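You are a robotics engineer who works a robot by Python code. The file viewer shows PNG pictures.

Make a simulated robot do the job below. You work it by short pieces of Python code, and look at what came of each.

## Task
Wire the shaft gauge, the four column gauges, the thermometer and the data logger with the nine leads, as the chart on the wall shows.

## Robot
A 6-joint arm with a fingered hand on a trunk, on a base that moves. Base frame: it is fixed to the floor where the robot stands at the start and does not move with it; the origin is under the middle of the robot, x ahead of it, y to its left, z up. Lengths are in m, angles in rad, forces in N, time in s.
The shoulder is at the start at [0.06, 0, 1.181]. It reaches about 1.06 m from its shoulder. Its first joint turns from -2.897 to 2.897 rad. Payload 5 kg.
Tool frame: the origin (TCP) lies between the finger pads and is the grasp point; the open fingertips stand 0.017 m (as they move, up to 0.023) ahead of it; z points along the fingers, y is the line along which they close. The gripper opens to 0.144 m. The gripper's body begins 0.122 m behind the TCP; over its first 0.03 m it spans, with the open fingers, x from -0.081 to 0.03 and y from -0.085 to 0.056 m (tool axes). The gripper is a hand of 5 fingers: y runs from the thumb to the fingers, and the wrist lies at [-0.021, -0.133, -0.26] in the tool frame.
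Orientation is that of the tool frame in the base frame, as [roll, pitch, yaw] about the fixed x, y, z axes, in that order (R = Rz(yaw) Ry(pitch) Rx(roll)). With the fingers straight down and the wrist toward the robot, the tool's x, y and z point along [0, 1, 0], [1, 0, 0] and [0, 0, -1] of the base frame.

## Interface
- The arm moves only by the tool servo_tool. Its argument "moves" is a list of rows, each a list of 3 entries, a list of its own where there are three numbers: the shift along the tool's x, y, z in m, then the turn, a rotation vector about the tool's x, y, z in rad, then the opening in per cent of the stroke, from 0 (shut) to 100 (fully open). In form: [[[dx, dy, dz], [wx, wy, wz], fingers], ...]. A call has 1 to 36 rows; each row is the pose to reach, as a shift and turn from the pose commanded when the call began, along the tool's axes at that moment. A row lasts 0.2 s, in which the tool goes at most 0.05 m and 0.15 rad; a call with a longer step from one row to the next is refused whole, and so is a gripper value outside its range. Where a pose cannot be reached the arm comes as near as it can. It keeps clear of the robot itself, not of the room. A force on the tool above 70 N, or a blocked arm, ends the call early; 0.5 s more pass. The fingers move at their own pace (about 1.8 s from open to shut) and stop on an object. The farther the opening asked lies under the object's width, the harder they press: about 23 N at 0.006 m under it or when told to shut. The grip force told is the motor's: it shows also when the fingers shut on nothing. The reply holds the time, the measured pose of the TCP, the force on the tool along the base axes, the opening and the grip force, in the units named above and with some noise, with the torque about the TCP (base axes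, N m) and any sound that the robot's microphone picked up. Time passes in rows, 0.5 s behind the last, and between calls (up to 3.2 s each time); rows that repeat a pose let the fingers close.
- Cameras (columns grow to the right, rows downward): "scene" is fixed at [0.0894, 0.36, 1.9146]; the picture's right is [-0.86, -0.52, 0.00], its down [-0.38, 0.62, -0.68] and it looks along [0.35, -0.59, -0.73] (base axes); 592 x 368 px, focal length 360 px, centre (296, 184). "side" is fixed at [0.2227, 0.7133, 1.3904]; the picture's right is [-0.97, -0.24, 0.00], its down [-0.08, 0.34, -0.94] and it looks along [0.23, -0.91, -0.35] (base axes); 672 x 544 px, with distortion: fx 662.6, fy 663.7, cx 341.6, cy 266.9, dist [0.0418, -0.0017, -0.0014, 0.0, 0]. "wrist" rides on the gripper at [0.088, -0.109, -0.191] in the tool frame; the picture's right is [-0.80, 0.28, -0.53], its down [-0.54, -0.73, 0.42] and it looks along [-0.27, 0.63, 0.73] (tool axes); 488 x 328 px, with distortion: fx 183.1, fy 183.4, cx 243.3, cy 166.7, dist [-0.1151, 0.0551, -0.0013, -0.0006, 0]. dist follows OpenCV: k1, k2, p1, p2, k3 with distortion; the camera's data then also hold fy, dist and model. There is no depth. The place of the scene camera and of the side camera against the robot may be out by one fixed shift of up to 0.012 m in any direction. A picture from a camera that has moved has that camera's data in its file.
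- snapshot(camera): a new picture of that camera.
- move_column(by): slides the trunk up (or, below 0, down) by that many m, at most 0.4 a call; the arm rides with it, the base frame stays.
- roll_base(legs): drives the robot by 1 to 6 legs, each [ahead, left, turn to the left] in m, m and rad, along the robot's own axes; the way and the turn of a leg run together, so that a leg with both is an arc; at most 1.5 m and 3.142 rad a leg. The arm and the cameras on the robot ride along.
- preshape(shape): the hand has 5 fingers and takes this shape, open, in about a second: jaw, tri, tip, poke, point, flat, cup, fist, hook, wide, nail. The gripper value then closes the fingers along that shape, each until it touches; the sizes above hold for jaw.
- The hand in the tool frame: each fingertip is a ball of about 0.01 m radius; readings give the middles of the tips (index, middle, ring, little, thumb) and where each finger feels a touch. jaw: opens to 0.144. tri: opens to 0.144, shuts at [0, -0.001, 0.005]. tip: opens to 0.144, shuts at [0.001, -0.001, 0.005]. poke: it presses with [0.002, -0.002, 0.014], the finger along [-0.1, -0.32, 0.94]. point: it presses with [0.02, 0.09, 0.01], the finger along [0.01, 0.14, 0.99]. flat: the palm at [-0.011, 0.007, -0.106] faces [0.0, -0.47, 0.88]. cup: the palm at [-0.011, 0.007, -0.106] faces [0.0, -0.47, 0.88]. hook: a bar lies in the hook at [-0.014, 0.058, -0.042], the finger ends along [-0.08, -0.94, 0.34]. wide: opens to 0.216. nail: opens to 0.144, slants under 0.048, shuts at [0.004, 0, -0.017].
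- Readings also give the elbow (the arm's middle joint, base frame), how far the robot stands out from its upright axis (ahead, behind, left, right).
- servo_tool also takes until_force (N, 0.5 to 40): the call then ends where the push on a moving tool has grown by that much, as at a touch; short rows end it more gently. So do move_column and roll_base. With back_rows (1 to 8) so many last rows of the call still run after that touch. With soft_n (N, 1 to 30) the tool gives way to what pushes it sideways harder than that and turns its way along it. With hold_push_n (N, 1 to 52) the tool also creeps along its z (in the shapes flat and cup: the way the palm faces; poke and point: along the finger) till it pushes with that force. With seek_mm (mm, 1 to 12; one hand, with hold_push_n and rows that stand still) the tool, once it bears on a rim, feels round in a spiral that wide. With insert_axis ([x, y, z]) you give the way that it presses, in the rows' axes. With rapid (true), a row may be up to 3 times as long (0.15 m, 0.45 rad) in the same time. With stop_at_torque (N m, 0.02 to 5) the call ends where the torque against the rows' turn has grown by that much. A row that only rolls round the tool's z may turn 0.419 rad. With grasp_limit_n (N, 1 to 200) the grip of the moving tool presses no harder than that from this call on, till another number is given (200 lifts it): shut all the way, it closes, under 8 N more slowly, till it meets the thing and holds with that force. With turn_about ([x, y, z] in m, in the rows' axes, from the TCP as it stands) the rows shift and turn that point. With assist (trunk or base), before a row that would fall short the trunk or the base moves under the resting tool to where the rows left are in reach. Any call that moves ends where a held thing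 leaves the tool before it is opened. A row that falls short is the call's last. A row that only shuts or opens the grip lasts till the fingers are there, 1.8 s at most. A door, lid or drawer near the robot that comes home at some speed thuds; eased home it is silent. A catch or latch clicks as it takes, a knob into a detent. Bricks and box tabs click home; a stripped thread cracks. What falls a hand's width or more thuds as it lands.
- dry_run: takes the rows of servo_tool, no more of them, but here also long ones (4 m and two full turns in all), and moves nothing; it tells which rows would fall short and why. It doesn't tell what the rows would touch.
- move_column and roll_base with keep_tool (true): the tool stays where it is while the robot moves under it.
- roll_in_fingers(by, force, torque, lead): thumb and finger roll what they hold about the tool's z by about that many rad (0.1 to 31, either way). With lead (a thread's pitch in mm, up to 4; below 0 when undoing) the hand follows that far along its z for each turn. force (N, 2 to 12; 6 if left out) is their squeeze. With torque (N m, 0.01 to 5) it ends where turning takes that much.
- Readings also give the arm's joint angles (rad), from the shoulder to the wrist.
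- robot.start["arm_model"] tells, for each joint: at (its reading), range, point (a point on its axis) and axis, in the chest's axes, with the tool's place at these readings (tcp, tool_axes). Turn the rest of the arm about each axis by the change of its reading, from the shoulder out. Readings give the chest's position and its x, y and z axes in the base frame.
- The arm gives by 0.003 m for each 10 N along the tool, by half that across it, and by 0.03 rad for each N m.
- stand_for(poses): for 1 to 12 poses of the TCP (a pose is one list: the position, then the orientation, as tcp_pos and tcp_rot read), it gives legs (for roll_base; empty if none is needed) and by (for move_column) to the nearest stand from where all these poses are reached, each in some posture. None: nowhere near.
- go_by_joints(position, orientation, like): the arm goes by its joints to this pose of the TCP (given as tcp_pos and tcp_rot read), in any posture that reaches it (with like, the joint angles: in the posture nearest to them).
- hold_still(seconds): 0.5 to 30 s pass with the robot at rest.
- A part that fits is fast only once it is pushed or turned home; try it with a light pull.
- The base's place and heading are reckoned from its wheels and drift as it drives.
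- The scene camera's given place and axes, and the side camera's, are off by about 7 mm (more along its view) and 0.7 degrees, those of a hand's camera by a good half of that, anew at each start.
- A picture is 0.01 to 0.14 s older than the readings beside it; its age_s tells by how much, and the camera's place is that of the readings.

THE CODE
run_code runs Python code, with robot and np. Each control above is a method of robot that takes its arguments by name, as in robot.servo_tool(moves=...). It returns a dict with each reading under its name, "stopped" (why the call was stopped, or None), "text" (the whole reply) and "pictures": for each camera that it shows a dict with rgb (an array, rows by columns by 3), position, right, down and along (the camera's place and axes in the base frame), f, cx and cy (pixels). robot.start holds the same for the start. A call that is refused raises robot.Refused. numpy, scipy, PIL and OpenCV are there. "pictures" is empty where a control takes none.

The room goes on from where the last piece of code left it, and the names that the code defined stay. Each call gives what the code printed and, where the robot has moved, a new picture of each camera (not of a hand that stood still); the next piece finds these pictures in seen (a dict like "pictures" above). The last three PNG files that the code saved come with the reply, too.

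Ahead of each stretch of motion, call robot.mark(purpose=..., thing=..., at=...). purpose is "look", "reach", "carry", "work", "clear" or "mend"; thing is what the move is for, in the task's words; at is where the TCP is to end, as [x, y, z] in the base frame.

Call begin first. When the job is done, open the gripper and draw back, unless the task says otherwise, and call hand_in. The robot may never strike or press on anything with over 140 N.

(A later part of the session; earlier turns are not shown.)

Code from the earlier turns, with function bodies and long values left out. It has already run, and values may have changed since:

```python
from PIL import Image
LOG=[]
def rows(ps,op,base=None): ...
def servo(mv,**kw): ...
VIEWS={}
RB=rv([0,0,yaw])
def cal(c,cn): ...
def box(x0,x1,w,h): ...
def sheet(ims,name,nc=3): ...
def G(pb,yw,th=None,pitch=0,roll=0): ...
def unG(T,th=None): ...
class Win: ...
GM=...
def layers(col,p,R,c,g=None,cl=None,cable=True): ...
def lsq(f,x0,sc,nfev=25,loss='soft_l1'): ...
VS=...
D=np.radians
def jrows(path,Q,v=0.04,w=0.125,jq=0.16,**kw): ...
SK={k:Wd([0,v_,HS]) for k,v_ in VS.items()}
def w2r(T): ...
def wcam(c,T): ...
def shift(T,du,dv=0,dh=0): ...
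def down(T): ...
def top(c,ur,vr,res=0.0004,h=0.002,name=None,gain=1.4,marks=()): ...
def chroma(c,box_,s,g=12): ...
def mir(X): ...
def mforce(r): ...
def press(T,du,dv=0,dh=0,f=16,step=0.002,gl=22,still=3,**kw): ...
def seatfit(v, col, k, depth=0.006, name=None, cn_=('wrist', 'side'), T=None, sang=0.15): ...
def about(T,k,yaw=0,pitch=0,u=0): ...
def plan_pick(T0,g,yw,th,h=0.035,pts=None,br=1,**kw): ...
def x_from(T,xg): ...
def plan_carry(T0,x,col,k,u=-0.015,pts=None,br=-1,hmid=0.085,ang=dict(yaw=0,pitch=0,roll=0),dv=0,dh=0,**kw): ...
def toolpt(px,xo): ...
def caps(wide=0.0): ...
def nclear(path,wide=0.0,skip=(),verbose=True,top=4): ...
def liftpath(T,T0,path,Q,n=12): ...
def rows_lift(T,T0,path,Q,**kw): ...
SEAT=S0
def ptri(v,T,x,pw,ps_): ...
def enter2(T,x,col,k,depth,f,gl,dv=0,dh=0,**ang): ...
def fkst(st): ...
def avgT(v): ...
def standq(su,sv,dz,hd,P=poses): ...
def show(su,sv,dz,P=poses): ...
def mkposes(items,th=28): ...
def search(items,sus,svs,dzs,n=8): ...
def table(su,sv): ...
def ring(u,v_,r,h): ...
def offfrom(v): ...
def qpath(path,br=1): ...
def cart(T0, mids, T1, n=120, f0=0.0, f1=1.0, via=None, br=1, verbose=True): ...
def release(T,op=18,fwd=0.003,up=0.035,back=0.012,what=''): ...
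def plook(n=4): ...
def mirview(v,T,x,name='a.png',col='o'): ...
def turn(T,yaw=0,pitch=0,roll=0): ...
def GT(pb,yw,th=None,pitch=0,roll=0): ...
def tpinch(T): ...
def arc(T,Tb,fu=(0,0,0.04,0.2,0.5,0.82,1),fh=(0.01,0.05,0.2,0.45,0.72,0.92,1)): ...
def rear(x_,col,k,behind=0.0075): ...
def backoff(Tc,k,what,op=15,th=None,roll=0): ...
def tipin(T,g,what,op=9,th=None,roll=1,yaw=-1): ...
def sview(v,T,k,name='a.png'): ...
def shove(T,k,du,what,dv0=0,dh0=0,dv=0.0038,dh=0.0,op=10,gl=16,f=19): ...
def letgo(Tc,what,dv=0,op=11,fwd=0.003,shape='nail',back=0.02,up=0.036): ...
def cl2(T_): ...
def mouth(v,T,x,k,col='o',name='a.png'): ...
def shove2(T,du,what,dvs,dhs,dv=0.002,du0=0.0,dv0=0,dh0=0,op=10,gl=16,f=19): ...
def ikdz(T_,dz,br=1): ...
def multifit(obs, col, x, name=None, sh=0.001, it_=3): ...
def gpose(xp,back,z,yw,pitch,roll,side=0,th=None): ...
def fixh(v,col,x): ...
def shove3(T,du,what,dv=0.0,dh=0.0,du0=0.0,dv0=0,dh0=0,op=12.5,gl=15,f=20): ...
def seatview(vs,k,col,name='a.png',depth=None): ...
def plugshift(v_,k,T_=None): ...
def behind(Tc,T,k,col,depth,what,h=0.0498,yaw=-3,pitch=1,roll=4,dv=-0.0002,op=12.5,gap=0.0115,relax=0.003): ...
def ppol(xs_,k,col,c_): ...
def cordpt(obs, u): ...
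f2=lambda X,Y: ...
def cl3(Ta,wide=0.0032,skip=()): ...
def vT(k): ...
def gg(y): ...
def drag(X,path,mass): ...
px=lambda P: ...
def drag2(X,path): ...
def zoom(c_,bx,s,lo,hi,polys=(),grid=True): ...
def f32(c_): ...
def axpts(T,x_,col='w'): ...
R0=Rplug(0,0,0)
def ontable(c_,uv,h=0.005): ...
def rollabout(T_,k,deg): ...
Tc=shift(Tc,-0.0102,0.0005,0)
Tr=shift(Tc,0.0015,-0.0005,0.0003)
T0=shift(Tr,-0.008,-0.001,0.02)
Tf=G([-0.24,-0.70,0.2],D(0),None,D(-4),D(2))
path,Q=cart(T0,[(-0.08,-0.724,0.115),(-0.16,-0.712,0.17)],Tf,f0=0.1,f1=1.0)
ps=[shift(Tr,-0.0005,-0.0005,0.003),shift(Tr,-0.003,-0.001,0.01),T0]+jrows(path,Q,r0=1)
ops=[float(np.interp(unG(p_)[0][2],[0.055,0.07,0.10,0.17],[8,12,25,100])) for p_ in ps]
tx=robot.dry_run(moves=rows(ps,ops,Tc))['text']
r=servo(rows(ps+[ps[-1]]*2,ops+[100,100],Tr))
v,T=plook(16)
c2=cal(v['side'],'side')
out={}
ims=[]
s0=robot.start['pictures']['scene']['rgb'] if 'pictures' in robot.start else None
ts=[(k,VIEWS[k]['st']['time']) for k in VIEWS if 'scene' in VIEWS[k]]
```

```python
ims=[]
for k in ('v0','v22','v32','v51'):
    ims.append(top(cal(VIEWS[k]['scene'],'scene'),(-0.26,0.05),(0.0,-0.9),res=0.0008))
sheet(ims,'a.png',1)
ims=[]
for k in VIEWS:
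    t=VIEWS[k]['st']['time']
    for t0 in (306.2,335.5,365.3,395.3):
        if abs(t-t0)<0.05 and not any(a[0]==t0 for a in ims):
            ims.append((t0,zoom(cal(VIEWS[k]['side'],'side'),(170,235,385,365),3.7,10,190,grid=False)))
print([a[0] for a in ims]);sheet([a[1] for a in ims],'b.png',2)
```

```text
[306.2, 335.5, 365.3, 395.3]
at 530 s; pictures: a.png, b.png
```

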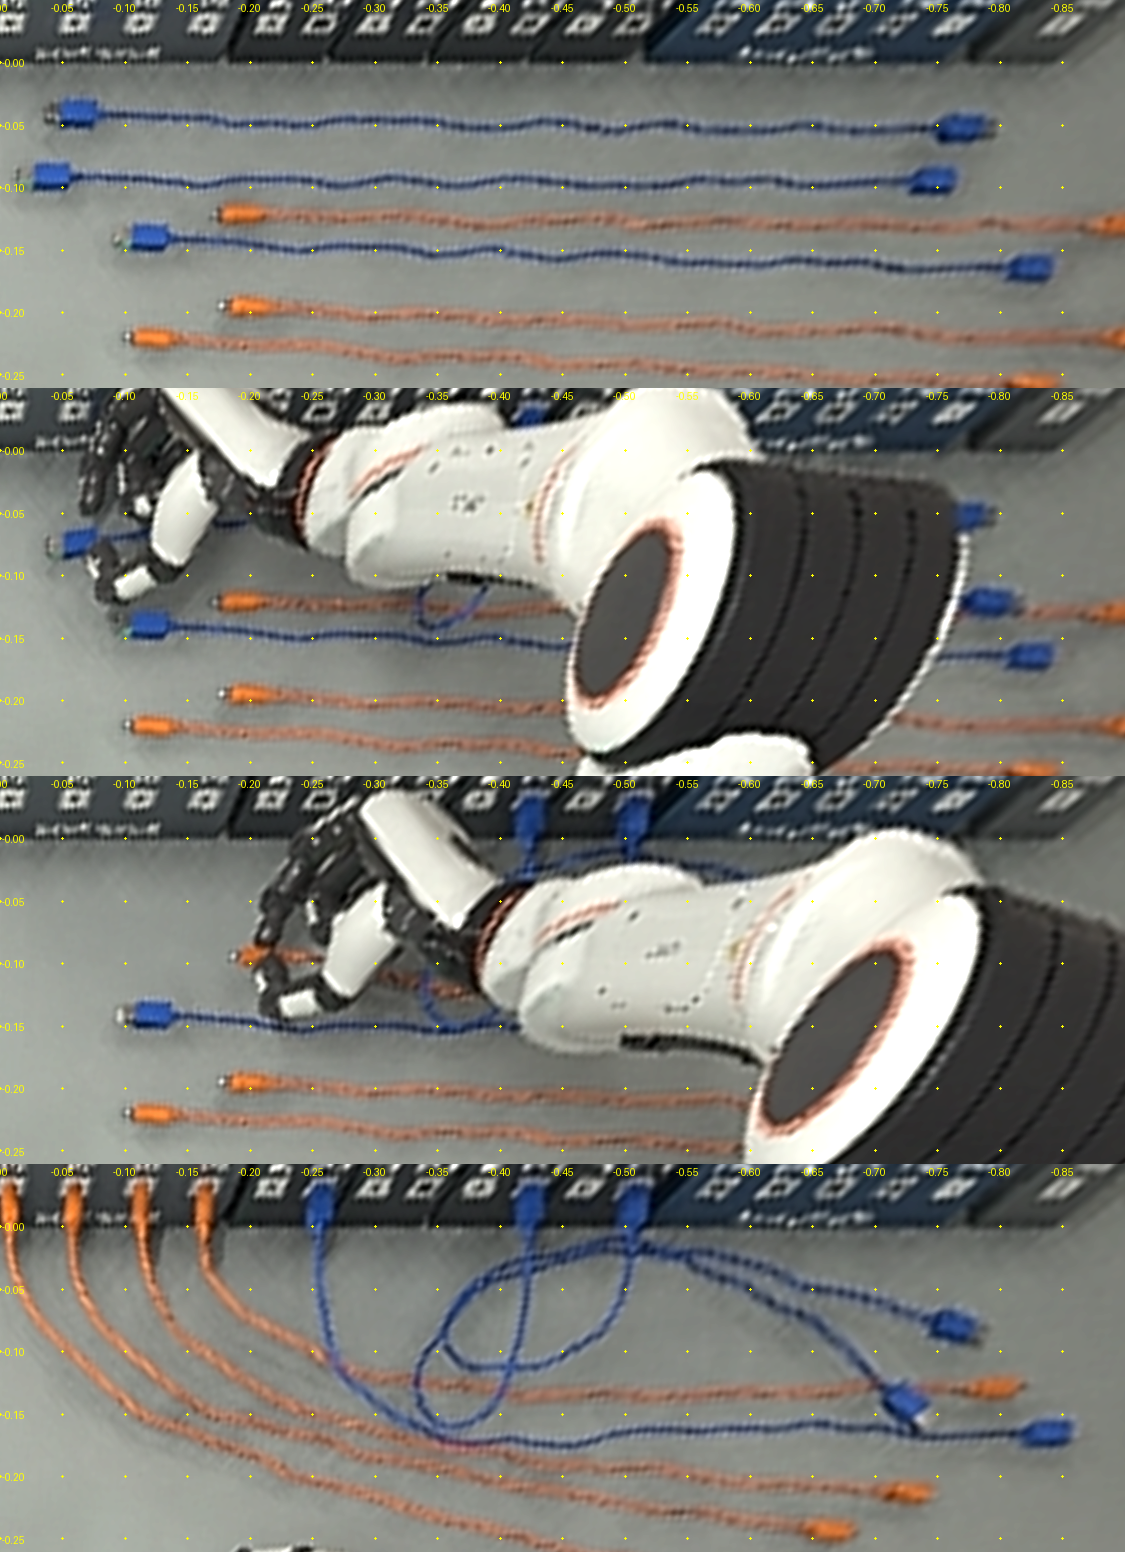

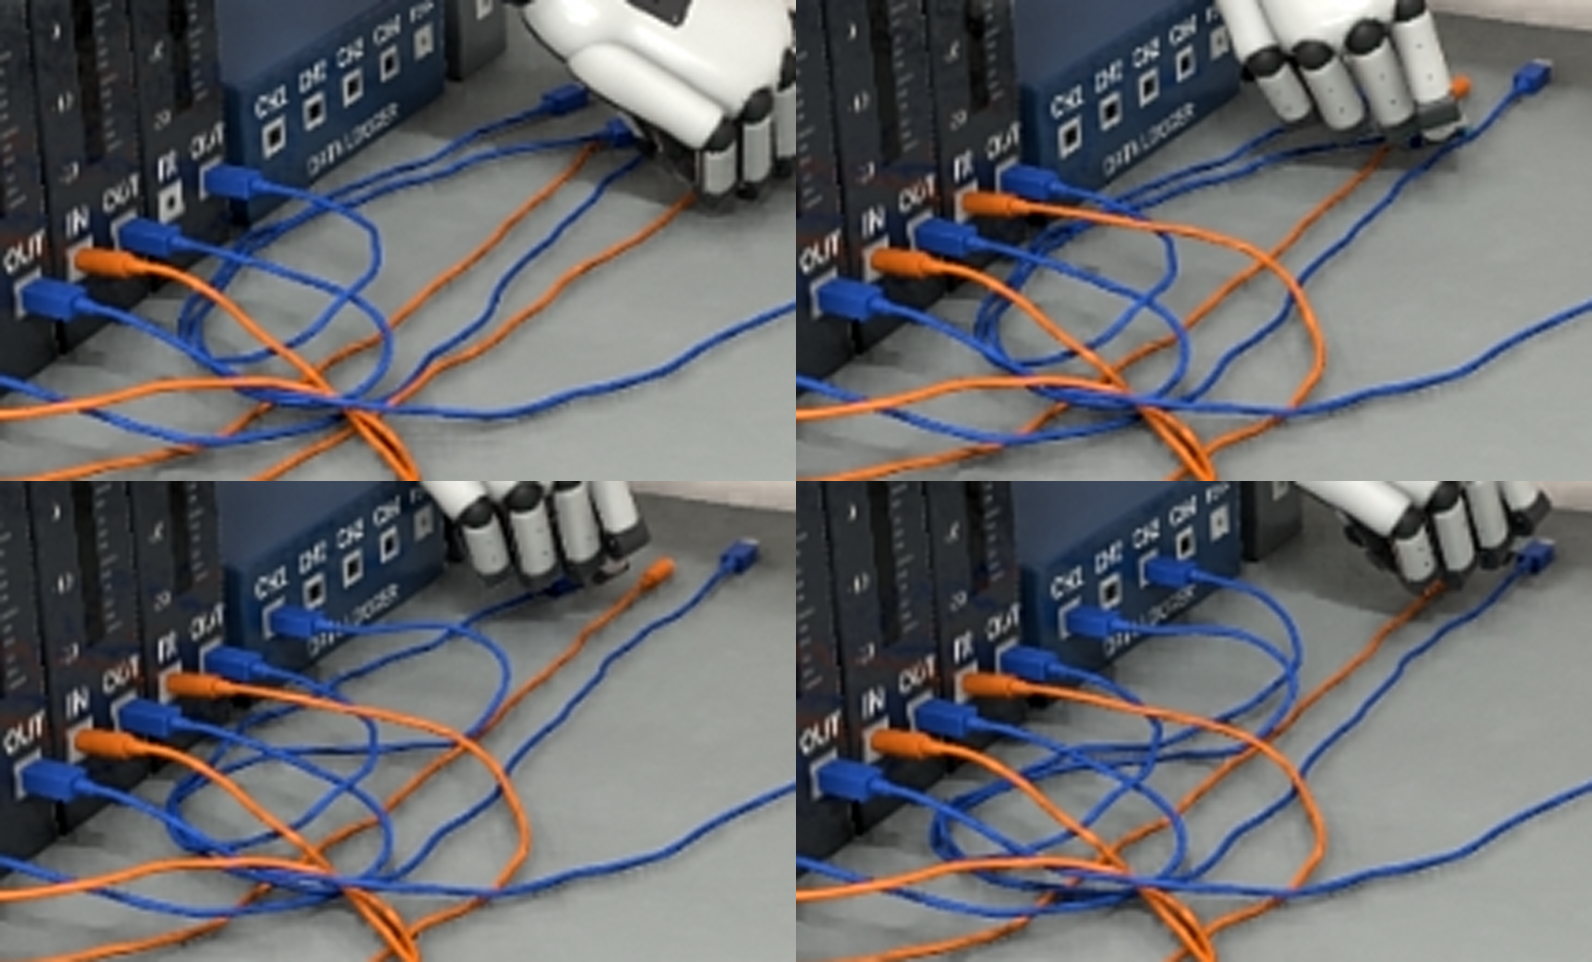

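Request:
hand_in()

```text
Handed in.
```

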